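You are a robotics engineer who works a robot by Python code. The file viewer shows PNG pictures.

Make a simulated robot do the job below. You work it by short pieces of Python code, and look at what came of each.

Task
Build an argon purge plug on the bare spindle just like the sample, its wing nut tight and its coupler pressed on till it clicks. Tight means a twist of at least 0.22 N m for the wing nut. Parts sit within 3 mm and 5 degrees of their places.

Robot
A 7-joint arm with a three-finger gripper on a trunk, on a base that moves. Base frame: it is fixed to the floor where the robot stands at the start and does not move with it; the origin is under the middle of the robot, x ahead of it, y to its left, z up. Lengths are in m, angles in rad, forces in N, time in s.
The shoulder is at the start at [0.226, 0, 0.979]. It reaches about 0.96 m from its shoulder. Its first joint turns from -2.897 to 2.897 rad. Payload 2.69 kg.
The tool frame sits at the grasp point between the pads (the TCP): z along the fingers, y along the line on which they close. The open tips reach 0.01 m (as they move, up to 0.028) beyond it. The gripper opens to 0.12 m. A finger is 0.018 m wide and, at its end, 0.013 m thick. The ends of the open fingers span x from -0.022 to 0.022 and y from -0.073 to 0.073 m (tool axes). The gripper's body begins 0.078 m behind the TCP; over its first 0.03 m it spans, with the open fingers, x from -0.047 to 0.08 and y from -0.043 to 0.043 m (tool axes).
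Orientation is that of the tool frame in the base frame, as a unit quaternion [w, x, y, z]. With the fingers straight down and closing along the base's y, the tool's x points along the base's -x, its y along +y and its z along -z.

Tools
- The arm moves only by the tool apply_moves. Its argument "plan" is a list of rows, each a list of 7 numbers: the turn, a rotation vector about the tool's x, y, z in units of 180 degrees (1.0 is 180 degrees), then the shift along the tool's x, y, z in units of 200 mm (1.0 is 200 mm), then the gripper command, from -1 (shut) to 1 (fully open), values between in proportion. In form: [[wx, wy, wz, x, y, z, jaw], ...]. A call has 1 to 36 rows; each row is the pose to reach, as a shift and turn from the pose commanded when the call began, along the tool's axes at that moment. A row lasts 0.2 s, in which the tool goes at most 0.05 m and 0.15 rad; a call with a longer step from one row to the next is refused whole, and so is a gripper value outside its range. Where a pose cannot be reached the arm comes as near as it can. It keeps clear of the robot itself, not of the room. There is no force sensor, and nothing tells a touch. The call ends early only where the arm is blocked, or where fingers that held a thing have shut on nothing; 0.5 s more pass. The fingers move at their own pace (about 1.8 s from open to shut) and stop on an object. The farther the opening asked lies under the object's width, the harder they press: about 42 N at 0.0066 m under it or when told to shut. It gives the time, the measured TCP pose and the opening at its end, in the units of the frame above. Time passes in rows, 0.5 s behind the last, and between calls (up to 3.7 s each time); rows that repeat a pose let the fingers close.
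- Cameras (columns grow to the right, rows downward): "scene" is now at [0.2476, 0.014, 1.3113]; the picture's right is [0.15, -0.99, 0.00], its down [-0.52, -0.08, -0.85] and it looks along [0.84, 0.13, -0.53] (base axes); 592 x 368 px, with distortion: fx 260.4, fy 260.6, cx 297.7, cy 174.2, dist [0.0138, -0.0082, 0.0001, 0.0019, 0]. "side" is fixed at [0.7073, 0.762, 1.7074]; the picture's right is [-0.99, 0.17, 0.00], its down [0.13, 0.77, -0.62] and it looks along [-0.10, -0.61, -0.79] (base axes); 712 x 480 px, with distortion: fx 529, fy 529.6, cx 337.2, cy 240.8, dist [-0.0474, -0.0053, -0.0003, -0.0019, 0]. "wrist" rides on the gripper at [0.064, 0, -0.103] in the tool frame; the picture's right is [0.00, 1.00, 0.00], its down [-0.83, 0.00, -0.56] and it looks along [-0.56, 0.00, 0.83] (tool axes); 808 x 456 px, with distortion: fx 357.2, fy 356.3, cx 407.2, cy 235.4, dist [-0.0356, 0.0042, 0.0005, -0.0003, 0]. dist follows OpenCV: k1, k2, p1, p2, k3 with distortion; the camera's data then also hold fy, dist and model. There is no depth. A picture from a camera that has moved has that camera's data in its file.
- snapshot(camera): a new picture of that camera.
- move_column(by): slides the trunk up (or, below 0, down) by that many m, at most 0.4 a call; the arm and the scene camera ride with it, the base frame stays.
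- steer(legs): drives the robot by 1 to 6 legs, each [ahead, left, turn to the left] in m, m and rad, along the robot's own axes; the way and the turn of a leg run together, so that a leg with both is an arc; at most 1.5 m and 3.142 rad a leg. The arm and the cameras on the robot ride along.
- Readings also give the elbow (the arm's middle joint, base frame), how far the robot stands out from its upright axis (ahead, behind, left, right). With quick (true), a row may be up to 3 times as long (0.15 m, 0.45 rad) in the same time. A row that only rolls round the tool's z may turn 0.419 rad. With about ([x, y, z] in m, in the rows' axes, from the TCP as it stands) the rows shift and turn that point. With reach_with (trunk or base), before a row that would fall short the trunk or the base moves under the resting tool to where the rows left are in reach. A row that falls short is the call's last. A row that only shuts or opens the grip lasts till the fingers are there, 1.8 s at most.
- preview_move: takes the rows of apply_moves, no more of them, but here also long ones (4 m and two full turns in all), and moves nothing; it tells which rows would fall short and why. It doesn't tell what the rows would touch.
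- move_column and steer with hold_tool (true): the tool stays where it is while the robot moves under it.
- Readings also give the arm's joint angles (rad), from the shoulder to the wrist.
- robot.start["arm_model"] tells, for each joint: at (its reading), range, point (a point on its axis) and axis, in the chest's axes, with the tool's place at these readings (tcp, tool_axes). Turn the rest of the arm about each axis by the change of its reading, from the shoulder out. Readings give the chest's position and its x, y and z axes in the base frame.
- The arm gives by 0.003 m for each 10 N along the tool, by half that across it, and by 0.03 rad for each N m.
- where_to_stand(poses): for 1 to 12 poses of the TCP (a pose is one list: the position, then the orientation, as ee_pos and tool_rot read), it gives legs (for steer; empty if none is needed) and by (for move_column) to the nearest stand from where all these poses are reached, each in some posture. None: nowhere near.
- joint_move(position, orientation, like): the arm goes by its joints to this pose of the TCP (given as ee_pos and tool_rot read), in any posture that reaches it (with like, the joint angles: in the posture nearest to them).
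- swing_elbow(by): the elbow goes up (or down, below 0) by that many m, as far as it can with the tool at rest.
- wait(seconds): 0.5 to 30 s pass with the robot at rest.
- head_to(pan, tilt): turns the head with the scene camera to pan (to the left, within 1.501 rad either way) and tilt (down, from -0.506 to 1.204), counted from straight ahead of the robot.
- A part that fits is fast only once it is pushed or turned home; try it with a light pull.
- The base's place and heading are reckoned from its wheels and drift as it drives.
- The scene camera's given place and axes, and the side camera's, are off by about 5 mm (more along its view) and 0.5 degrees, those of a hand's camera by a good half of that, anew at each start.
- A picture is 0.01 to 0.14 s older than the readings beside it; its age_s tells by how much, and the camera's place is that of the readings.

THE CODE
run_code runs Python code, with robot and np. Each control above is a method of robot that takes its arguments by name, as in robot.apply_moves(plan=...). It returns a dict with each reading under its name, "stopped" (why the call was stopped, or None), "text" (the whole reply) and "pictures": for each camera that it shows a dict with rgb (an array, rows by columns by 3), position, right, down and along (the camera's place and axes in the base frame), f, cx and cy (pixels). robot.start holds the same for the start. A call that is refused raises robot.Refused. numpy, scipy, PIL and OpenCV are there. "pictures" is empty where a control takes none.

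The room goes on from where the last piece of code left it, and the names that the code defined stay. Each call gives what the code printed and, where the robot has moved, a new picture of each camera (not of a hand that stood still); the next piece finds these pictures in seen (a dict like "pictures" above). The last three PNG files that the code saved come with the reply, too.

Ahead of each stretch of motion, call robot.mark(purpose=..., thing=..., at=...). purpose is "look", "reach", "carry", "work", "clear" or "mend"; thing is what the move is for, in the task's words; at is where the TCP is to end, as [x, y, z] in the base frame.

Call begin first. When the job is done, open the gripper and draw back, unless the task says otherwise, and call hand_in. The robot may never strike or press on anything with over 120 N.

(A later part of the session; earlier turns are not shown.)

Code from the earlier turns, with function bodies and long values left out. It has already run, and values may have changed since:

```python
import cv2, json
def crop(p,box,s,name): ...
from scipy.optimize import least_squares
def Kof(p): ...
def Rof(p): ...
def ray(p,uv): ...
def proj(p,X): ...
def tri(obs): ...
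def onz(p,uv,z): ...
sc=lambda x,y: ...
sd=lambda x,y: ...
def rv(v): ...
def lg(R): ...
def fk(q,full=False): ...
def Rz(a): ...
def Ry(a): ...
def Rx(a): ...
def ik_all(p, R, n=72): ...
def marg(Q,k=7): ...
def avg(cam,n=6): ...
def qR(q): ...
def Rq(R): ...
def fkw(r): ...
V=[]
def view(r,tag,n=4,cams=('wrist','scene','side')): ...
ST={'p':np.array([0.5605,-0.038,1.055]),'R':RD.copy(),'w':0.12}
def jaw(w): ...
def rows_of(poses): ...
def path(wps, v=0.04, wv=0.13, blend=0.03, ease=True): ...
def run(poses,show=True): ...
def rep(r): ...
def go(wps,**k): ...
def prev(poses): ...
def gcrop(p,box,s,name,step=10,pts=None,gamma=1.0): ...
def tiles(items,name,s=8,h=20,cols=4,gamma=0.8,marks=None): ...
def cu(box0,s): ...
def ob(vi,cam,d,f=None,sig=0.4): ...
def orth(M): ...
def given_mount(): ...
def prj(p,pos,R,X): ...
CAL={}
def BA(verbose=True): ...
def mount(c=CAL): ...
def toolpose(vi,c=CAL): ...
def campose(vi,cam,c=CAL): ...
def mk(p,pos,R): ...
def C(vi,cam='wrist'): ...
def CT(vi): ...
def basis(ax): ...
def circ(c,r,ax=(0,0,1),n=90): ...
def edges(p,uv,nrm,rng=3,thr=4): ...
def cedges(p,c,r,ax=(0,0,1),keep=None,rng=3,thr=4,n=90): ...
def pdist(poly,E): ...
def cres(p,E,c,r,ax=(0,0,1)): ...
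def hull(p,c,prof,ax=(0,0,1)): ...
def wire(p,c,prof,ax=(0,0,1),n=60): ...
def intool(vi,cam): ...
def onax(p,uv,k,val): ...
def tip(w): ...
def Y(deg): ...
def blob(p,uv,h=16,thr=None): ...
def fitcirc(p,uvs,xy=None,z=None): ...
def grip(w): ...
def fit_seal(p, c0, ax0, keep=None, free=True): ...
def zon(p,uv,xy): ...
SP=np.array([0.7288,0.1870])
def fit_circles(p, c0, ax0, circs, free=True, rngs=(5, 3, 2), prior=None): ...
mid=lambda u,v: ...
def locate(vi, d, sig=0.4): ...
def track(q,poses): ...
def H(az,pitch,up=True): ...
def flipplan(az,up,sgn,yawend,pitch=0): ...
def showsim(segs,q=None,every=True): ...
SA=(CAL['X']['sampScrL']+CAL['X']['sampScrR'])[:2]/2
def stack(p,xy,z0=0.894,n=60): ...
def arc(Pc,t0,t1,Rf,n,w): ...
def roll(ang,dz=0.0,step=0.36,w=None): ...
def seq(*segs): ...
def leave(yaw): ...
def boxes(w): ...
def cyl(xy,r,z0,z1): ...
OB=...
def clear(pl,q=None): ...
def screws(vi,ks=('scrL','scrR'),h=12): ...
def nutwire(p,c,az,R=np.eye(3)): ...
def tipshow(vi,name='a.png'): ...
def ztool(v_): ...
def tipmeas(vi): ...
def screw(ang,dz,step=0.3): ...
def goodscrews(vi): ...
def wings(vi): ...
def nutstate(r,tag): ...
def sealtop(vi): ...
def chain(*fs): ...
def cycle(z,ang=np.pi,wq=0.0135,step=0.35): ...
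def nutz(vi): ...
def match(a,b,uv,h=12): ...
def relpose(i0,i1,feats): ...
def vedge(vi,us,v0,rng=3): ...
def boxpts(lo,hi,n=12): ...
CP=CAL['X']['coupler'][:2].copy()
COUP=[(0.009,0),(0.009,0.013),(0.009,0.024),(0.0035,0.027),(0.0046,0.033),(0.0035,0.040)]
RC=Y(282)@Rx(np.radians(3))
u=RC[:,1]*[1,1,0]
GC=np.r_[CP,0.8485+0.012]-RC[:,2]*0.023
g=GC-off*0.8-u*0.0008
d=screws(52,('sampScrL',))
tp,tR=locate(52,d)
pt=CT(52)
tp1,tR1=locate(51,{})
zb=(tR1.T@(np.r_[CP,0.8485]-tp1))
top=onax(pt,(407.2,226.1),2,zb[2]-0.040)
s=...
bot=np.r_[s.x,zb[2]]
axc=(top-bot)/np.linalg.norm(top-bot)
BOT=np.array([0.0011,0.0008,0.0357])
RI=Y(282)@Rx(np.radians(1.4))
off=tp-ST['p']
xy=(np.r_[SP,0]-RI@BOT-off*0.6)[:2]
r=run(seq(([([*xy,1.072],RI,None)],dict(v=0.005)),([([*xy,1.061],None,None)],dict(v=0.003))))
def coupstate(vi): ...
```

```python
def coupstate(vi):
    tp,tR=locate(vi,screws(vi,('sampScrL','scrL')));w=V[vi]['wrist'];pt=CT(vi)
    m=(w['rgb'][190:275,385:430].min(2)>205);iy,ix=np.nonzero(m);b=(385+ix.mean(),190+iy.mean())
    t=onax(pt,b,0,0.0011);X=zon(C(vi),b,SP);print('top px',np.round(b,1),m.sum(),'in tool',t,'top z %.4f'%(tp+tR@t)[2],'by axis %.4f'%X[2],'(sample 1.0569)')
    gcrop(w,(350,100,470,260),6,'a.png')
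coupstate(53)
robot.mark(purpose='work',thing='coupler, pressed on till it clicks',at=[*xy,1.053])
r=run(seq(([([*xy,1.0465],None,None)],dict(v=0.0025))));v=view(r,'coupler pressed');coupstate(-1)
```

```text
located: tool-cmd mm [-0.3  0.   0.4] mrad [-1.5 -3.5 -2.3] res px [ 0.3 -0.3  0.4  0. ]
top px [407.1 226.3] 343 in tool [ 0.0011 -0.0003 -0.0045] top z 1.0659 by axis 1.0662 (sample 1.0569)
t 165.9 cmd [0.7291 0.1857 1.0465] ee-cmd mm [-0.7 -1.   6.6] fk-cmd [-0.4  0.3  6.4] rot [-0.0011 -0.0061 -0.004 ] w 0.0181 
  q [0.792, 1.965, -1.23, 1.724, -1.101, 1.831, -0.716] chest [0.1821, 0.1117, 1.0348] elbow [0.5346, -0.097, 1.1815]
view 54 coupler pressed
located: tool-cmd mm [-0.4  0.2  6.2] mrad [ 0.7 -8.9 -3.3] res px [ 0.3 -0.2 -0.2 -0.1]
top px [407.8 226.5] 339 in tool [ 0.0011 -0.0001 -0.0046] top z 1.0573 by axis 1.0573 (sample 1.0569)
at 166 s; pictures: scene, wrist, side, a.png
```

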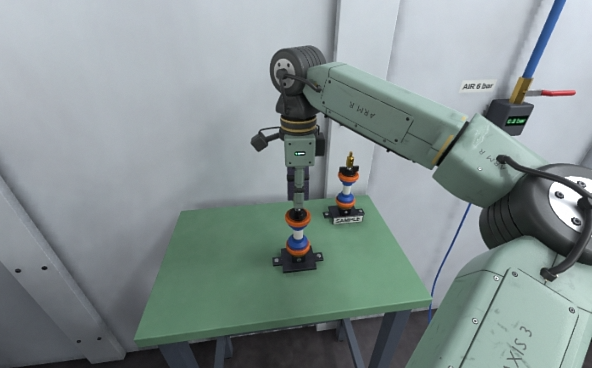

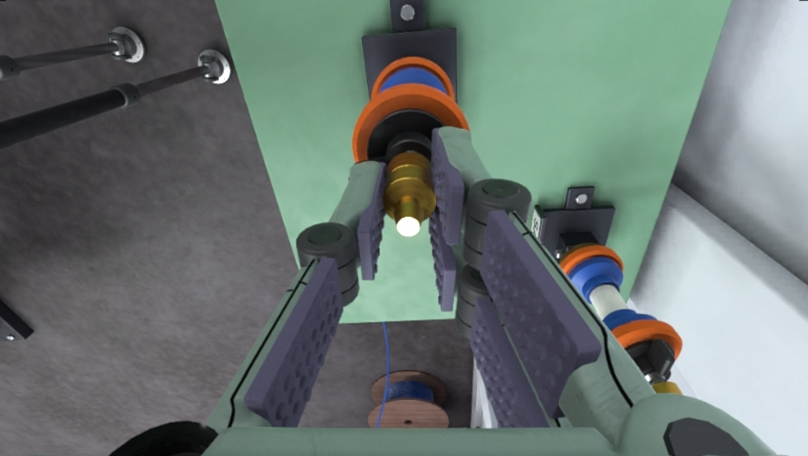

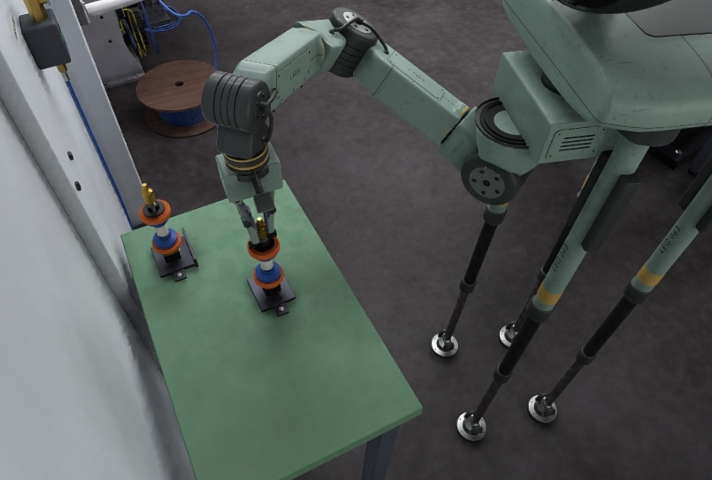

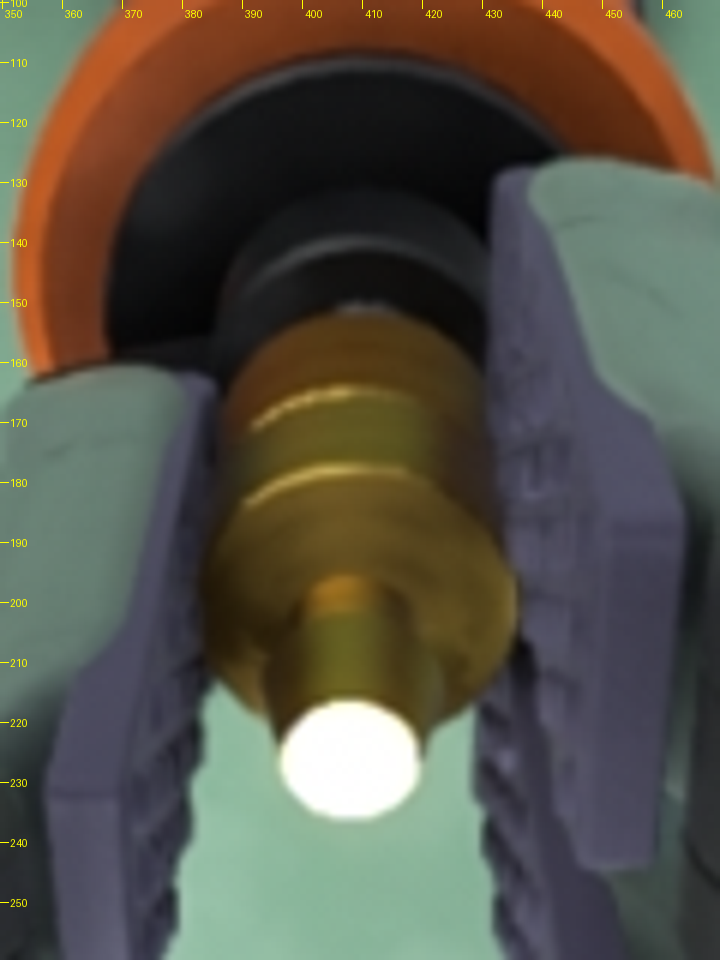

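```python
robot.mark(purpose='work',thing='coupler, tried with a light pull',at=[*xy,1.053])
r=run(seq(([([*xy,1.0553],None,None)],dict(v=0.003))));v=view(r,'coupler pulled');coupstate(-1)
FE3=[((407,14),0.856),((582,198),0.856),((363,38),0.856),((455,30),0.856),((339,323),0.848),((600,325),0.99),((672,335),0.99)]
print(relpose(54,55,FE3))
```

```text
t 167.0 cmd [0.7291 0.1857 1.0553] ee-cmd mm [-0.7 -1.  -2.2] fk-cmd [ 0.1  0.  -1.9] rot [ 0.0005 -0.0073 -0.0012] w 0.0181 
  q [0.794, 1.967, -1.229, 1.724, -1.1, 1.833, -0.716] chest [0.1829, 0.1124, 1.0352] elbow [0.5346, -0.097, 1.1815]
view 55 coupler pulled
located: tool-cmd mm [-0.3  0.2 -2.5] mrad [ 0.4 -7.4 -3. ] res px [ 0.3 -0.3 -0.1 -0.2]
top px [407.9 226.6] 349 in tool [ 0.0011 -0.     -0.0046] top z 1.0575 by axis 1.0574 (sample 1.0569)
(array([-0.1,  0.1, -0.2]), array([ 0.3, -8.5, -2.8]), np.float64(0.35))
at 167 s; pictures: scene, wrist, side, a.png
```

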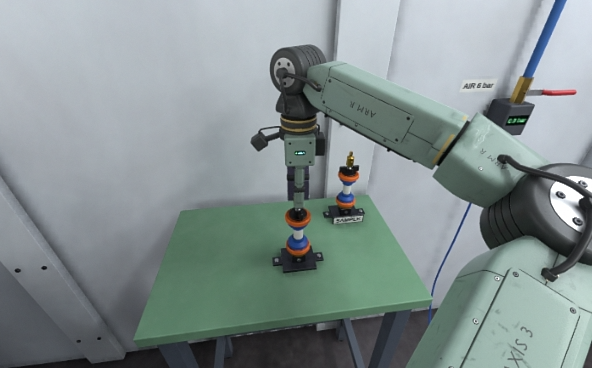

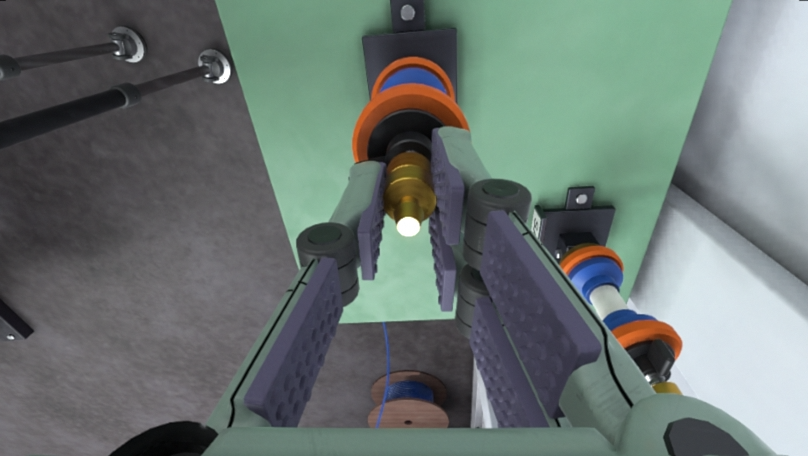

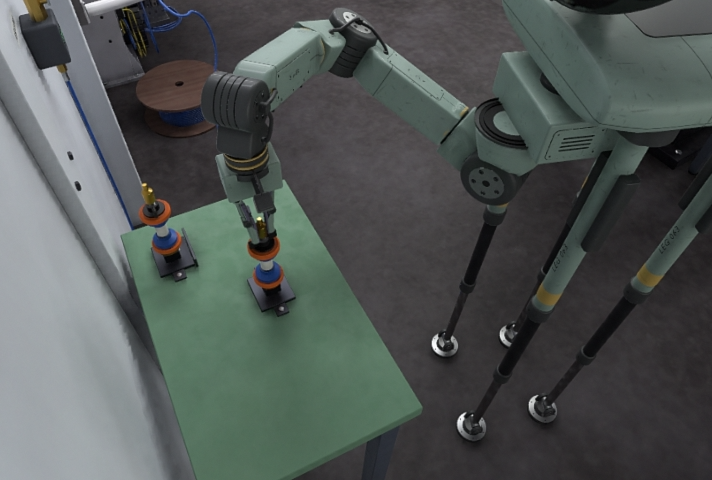

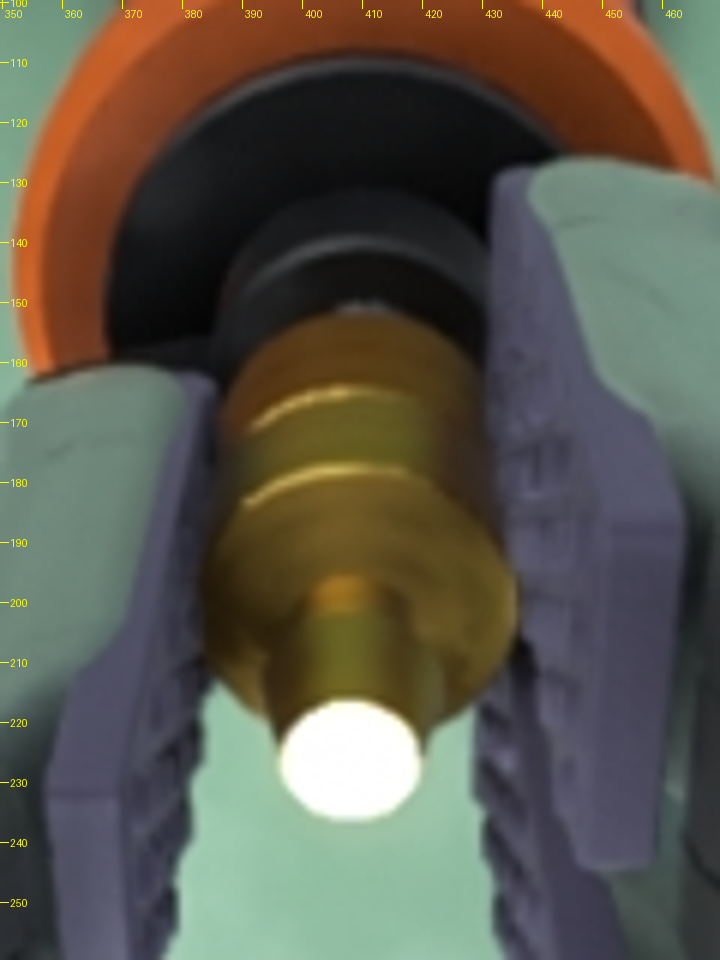

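```python
def fitzr(p,xy,z,r_,keep=None,fixr=False,rngs=(2.5,1.5,1.2),thr=2):
    x=np.array([z,r_])
    for rng in rngs:
        E=cedges(p,[*xy,x[0]],x[1],keep=keep,rng=rng,thr=thr,n=160)
        s=least_squares(lambda y:np.r_[cres(p,E,[*xy,y[0]],y[1]),(y[1]-r_)*(1e6 if fixr else 0)],x,x_scale=1e-3,loss='cauchy',f_scale=.3);x=s.x
    return x
locate(19,screws(19,('scrL','sampScrL')));locate(30,screws(30,('scrR','sampScrL','sampScrR'),9))
def model(p,xy,zs,zc=None):
    P=[wire(p,[*xy,zs],[(0.0255,0),(0.028,-0.0025),(0.02,0.002),(0.0108,0.0158)],n=70)]
    if zc: P.append(wire(p,[*xy,zc-0.04],[(0.0092,0),(0.0092,0.024),(0.0036,0.04)],n=30))
    return np.vstack(P)
for vi in (19,30): print('sample',vi,'seal top',fitzr(C(vi),SA,0.9925,0.0255),'seal rim',fitzr(C(vi),SA,0.990,0.028),'flange',fitzr(C(vi),SA,0.995,0.020))
print('sample top',fitzr(C(19),SA,1.057,0.0036))
for vi in (52,55): print('mine',vi,'seal top',fitzr(C(vi),SP,0.992,0.0255),'seal rim',fitzr(C(vi),SP,0.9895,0.028),'flange',fitzr(C(vi),SP,0.994,0.020))
gcrop(V[19]['wrist'],(620,240,755,375),7,'a.png',pts=model(C(19),SA,0.9925,1.0569),gamma=.6)
gcrop(V[52]['wrist'],(345,45,475,175),7,'b.png',pts=model(C(52),SP,0.9925),gamma=.6)
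gcrop(V[55]['wrist'],(345,75,475,245),6,'c.png',pts=model(C(55),SP,0.9925,1.0569),gamma=.6)
```

```text
located: tool-cmd mm [-0.1 -0.1  0.1] mrad [-2.4  0.3  1.1] res px [ 0.2  0.2  0.2 -0.2]
located: tool-cmd mm [1.1 0.1 0.5] mrad [-2.  -0.1 -1.9] res px [ 0.   0.  -0.1  0.1 -0.1 -0.2]
sample 19 seal top [0.9932 0.0253] seal rim [0.9906 0.028 ] flange [0.9942 0.0202]
sample 30 seal top [0.9925 0.0251] seal rim [0.9899 0.0277] flange [0.9944 0.021 ]
sample top [1.0576 0.0035]
mine 52 seal top [0.994  0.0258] seal rim [0.9864 0.0286] flange [0.9969 0.0194]
mine 55 seal top [0.9915 0.0252] seal rim [0.9893 0.028 ] flange [0.9936 0.02  ]
at 167 s; pictures: a.png, b.png, c.png
```

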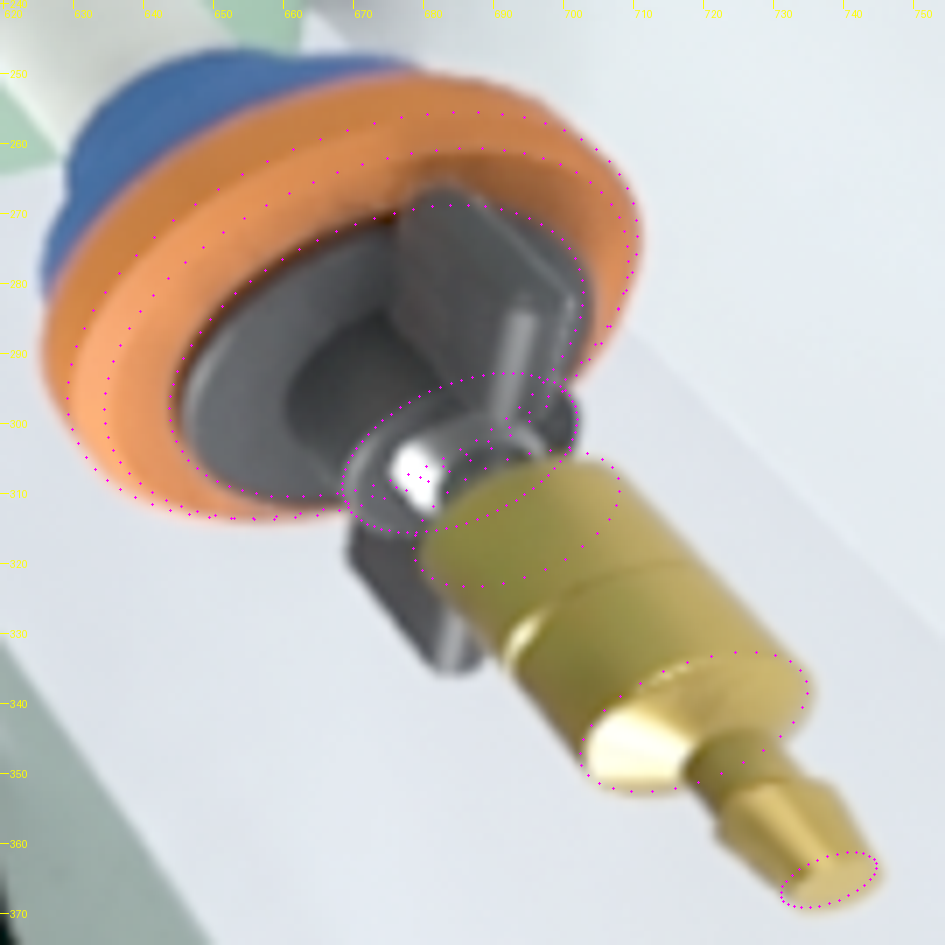

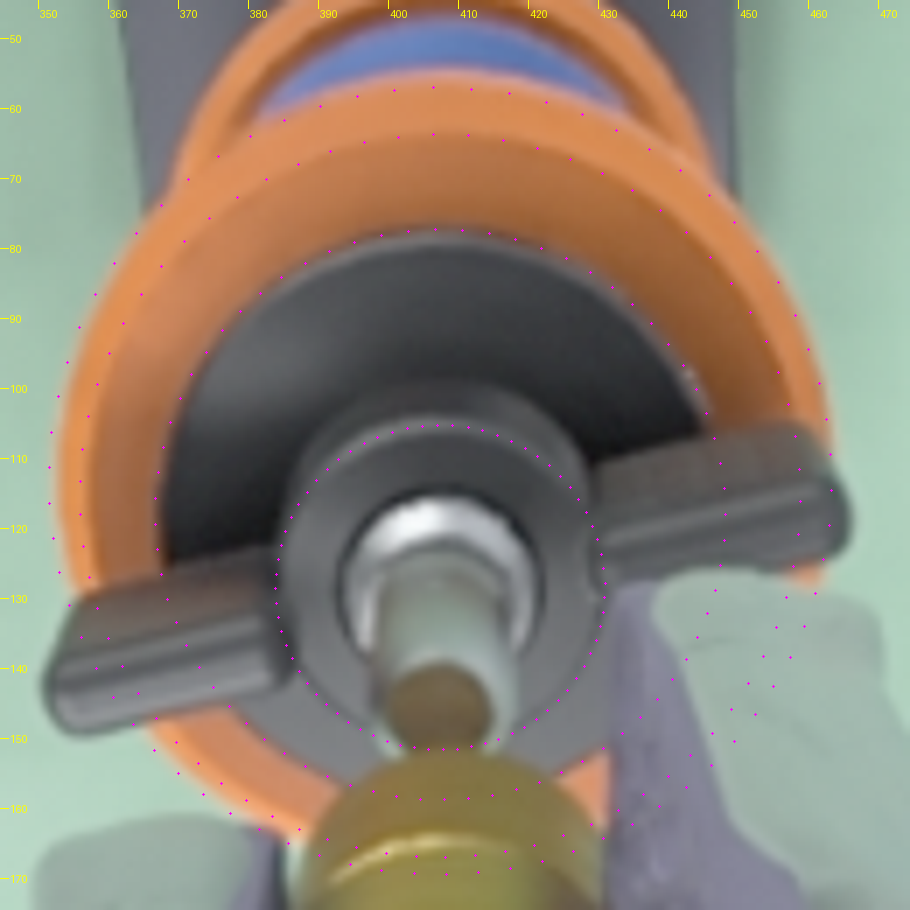

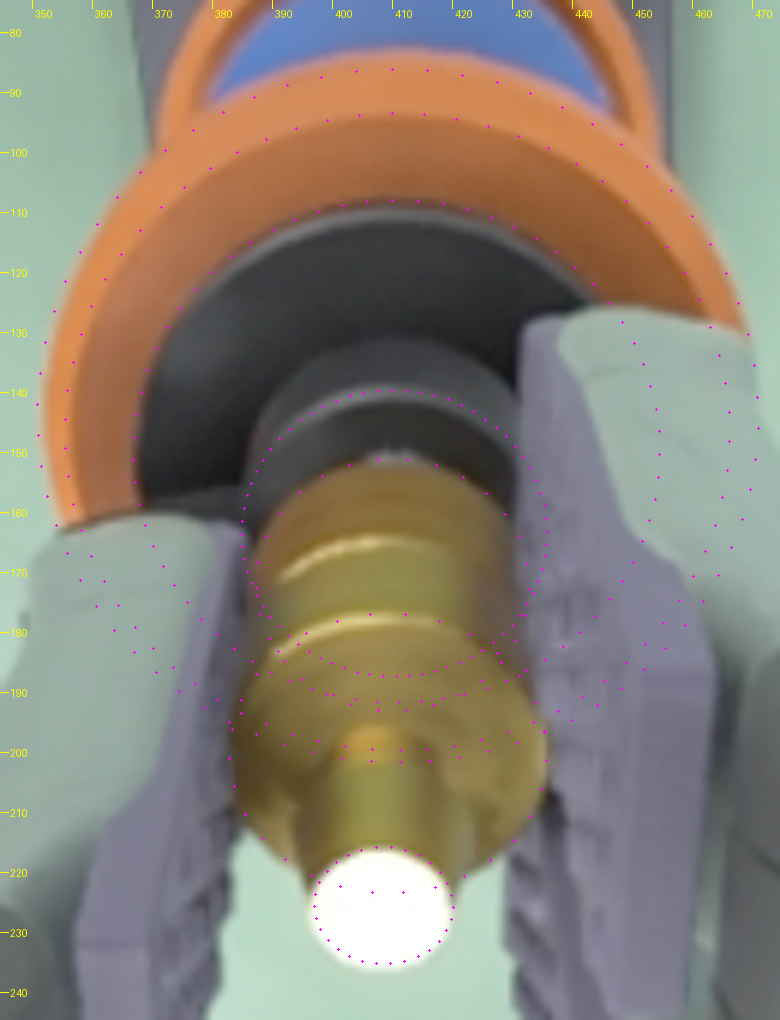

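```python
robot.mark(purpose='work',thing='coupler, pressed on till it clicks',at=[*xy,1.053])
r=run(seq(([([*xy,1.0428],None,None)],dict(v=0.003))));v=view(r,'coupler pressed 2');coupstate(-1)
print(relpose(54,56,FE3))
for i in (54,55,56): print(i,'flange edge',vedge(i,(404,407,410,413,416),108.5,1.5)[:,1].mean(),'seal edge',vedge(i,(404,407,410,413,416),83,2.5)[:,1].mean())
```

```text
t 168.4 cmd [0.7291 0.1857 1.0428] ee-cmd mm [-0.8 -1.  10.2] fk-cmd [-0.3 -0.7 10.6] rot [ 0.0007 -0.0101 -0.004 ] w 0.0181 
  q [0.791, 1.963, -1.232, 1.724, -1.105, 1.831, -0.716] chest [0.1814, 0.1111, 1.0361] elbow [0.5368, -0.0959, 1.1813]
view 56 coupler pressed 2
located: tool-cmd mm [-0.5  0.  10.3] mrad [  1.5 -10.6  -1. ] res px [ 0.1 -0.3  0.2 -0.2]
top px [408.2 226.5] 331 in tool [ 0.0011  0.     -0.0046] top z 1.0577 by axis 1.0579 (sample 1.0569)
(array([-0. ,  0.1, -0.1]), array([  0.8, -10.6,  -3.4]), np.float64(0.52))
54 flange edge 107.47999999999999 seal edge 82.84
55 flange edge 107.56000000000002 seal edge 82.94000000000001
56 flange edge 107.62 seal edge 82.92
at 168 s; pictures: scene, wrist, side, a.png
```

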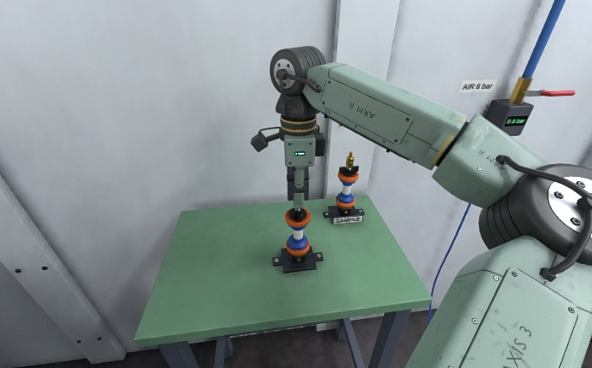

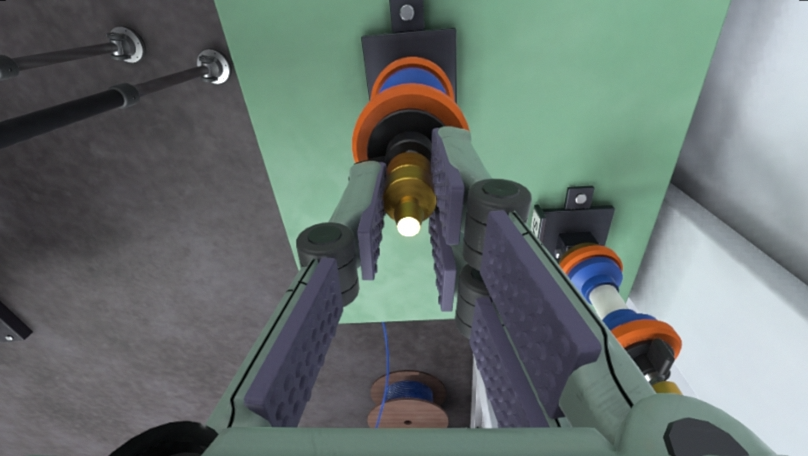

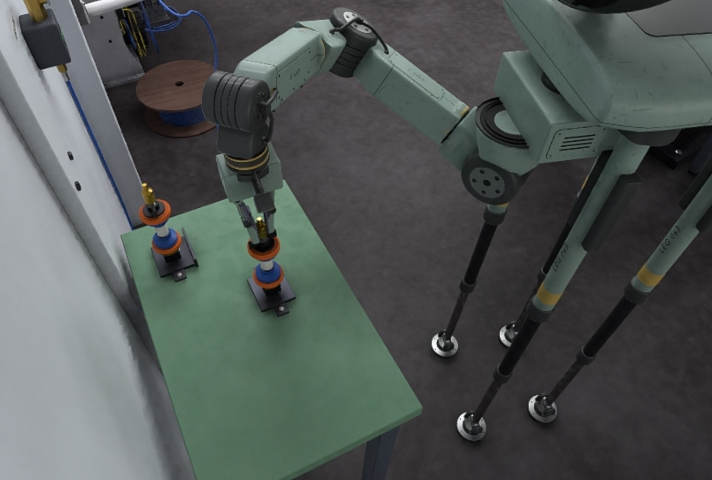

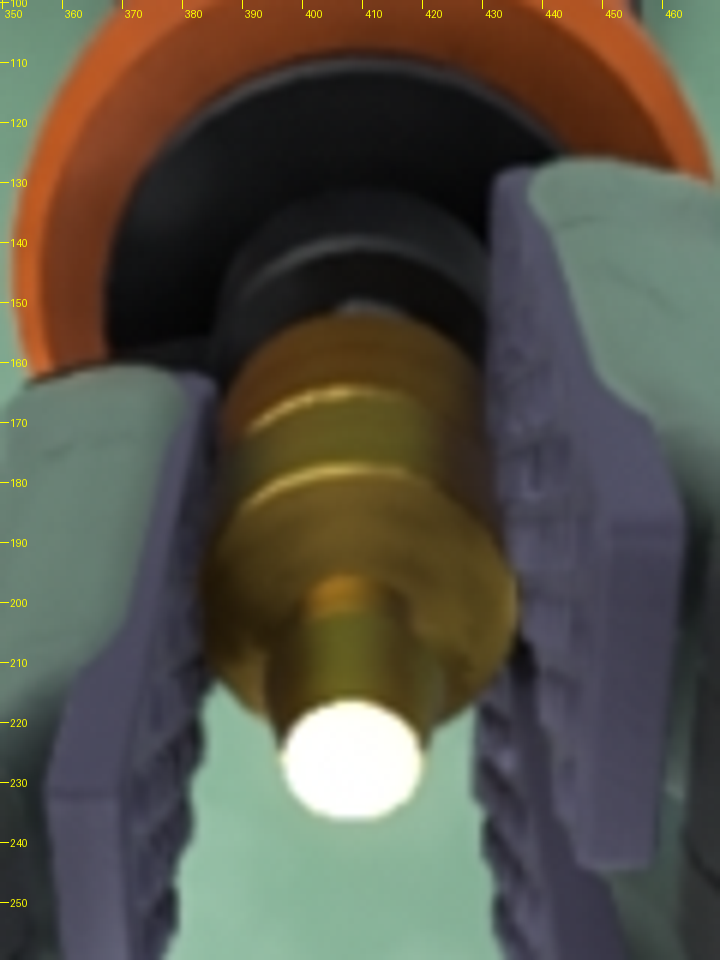

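```python
OB['spindle']=np.vstack([OB['spindle'],cyl(SP,.0093,1.017,1.042),cyl(SP,.005,1.042,1.058)])
end=np.array([0.63,0.02,1.08])
pl=seq(([([*xy,1.053],None,None)],dict(v=0.008)),('g',0.045),([(np.r_[xy,1.078]-Y(282)[:,0]*0.065,Y(282),0.07),(end,None,0.12)],dict(v=0.03,blend=0.015)))
S0=dict(ST);ST.update(p=pl[3][0],R=pl[3][1],w=pl[3][2]);clear(pl[4:]);ST.update(S0);prev(pl)
robot.mark(purpose='clear',thing='finished argon purge plug',at=[float(x) for x in end])
r=run(pl);v=view(r,'end',n=8)
def full(p,xy): return np.vstack([stack(p,xy,0.8945,n=16),wire(p,[*xy,1.0173],[(0.0092,0),(0.0092,0.024),(0.0036,0.04)],n=10)])
ps,pc=C(-1,'side'),C(-1,'scene')
gcrop(ps,(125,170,310,320),7,'a.png',step=50)
gcrop(pc,(260,140,380,280),8,'b.png',step=50)
gcrop(pc,(260,140,380,280),8,'c.png',step=50,pts=np.vstack([full(pc,SP),full(pc,SA)]))
```

```text
spindle hand 0.013 at row 0 after row 3: 0.048 forearm axis 0.225
sample hand 0.109 at row 2 after row 3: 0.109 forearm axis 0.303
rows 9 q end [ 1.34  1.9  -0.98  1.97 -1.    1.94 -0.93] err 2.8120674228698663e-06
every row is in reach
t 171.8 cmd [0.63 0.02 1.08] ee-cmd mm [0.1 2.3 1.6] fk-cmd [-0.9  1.2  1.3] rot [-0.0007 -0.0072 -0.0012] w 0.12 
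  q [1.347, 1.918, -0.988, 1.974, -0.993, 1.918, -0.944] chest [0.182, 0.1119, 1.0344] elbow [0.3838, -0.2042, 1.1746]
view 57 end
at 172 s; pictures: scene, wrist, side, a.png, b.png, c.png
```

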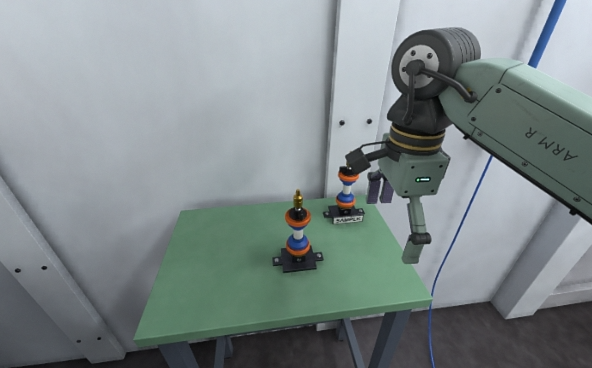

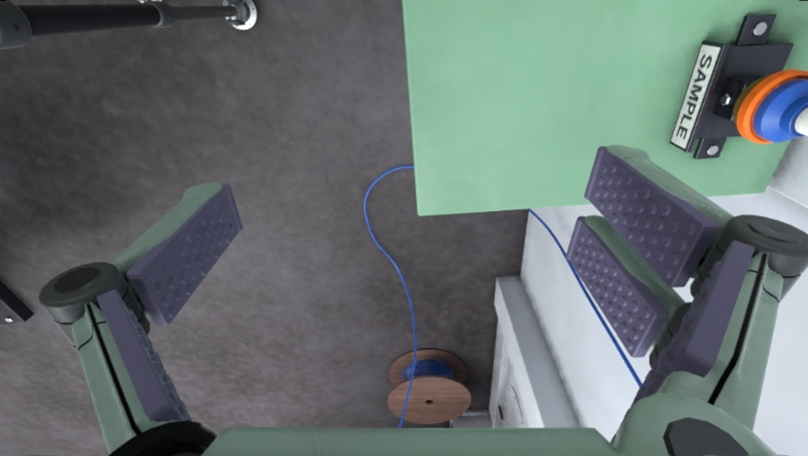

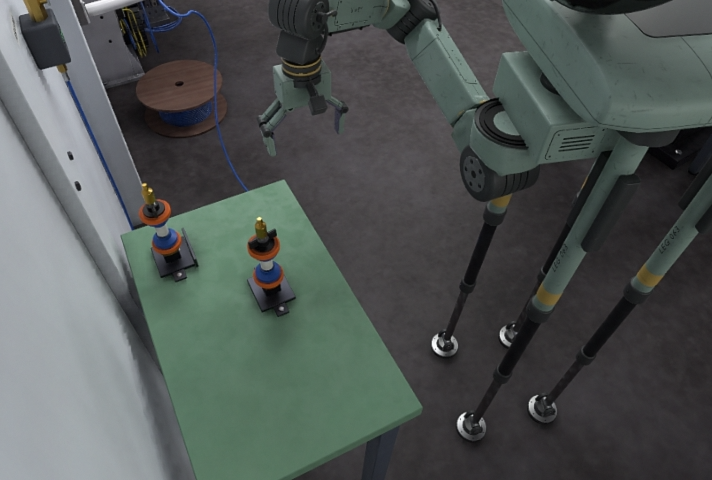

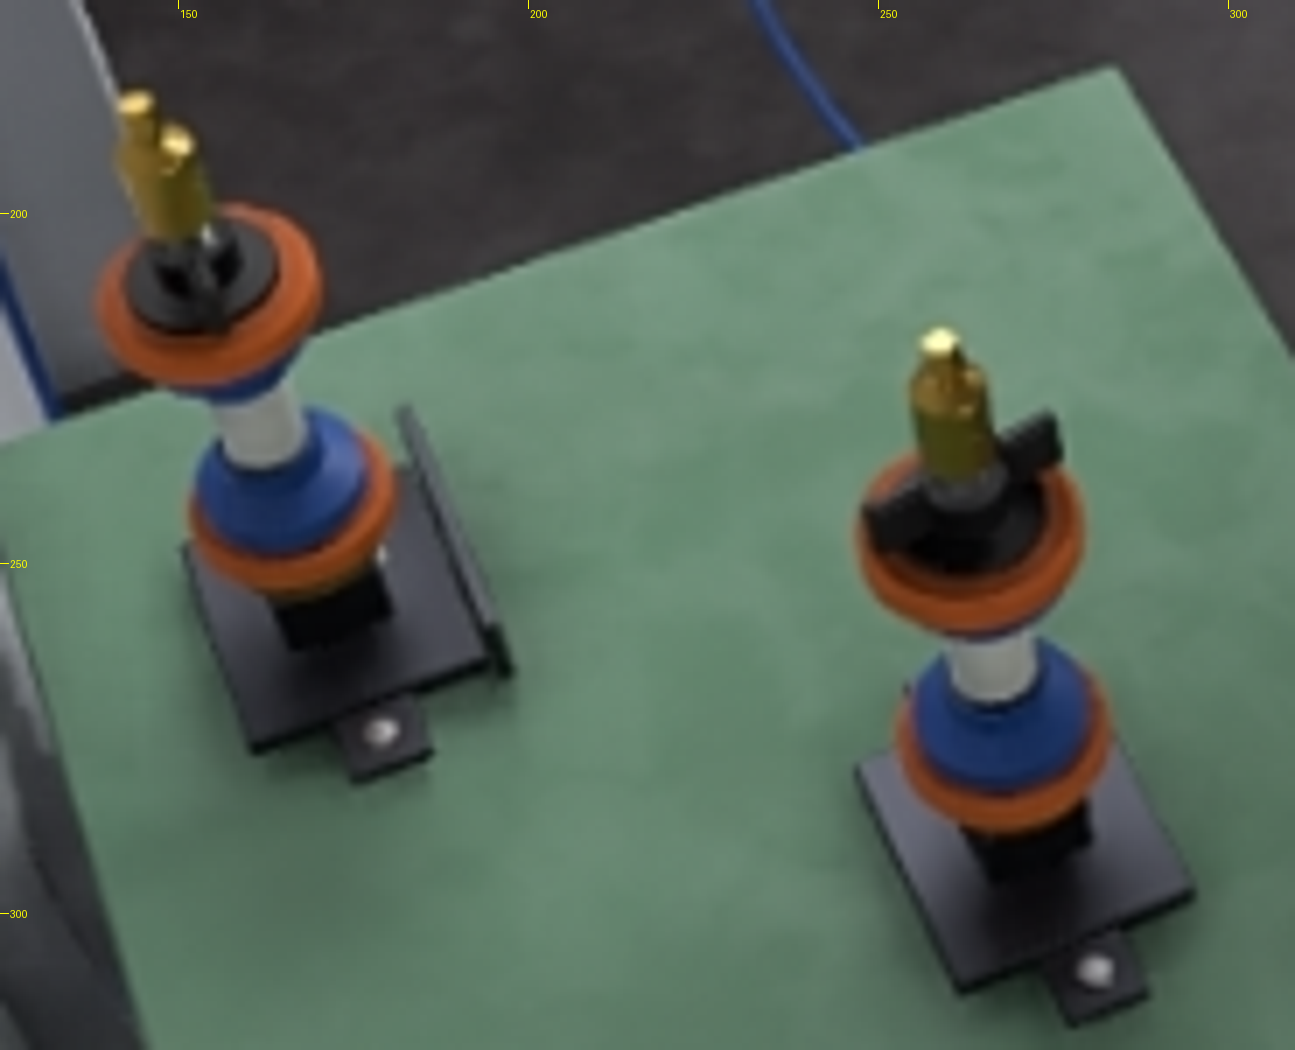

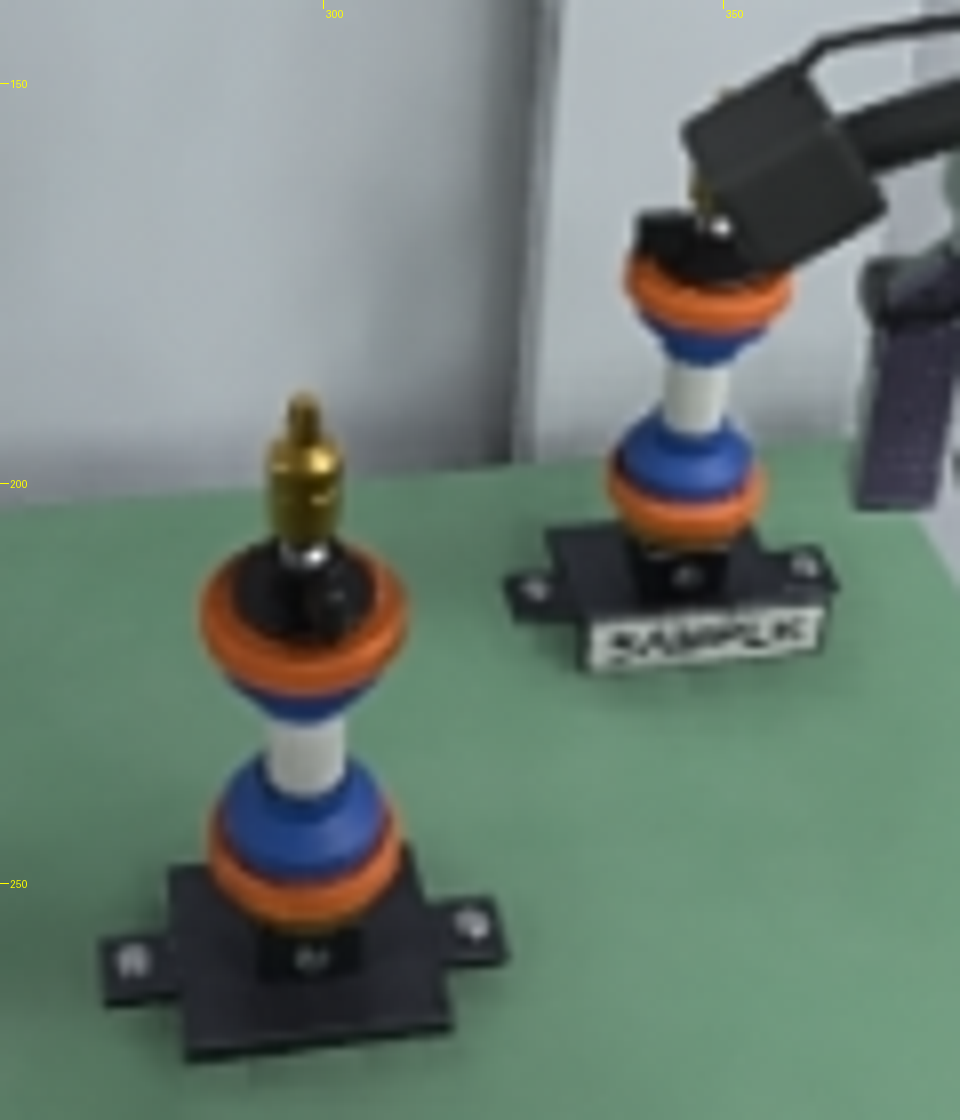

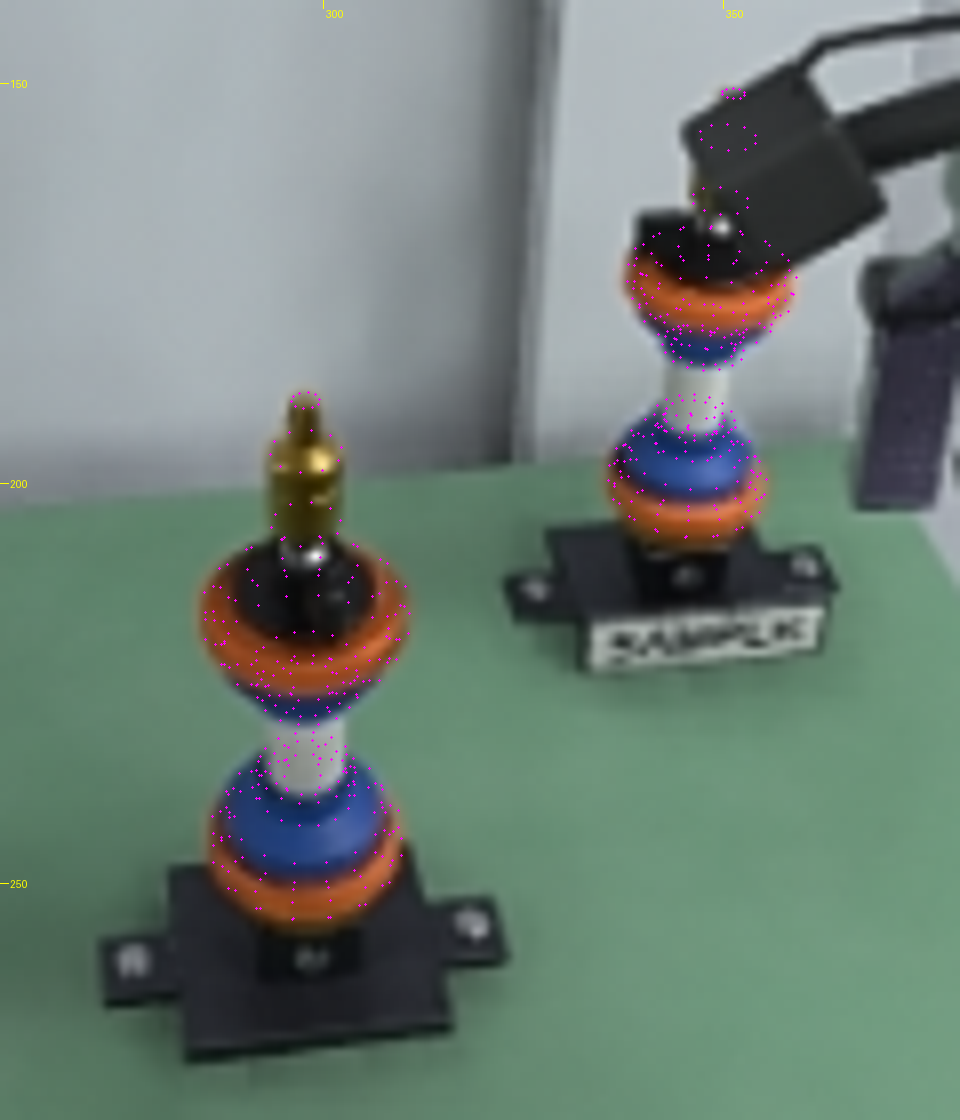

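Request:
hand_in()

```text
Handed in.
```

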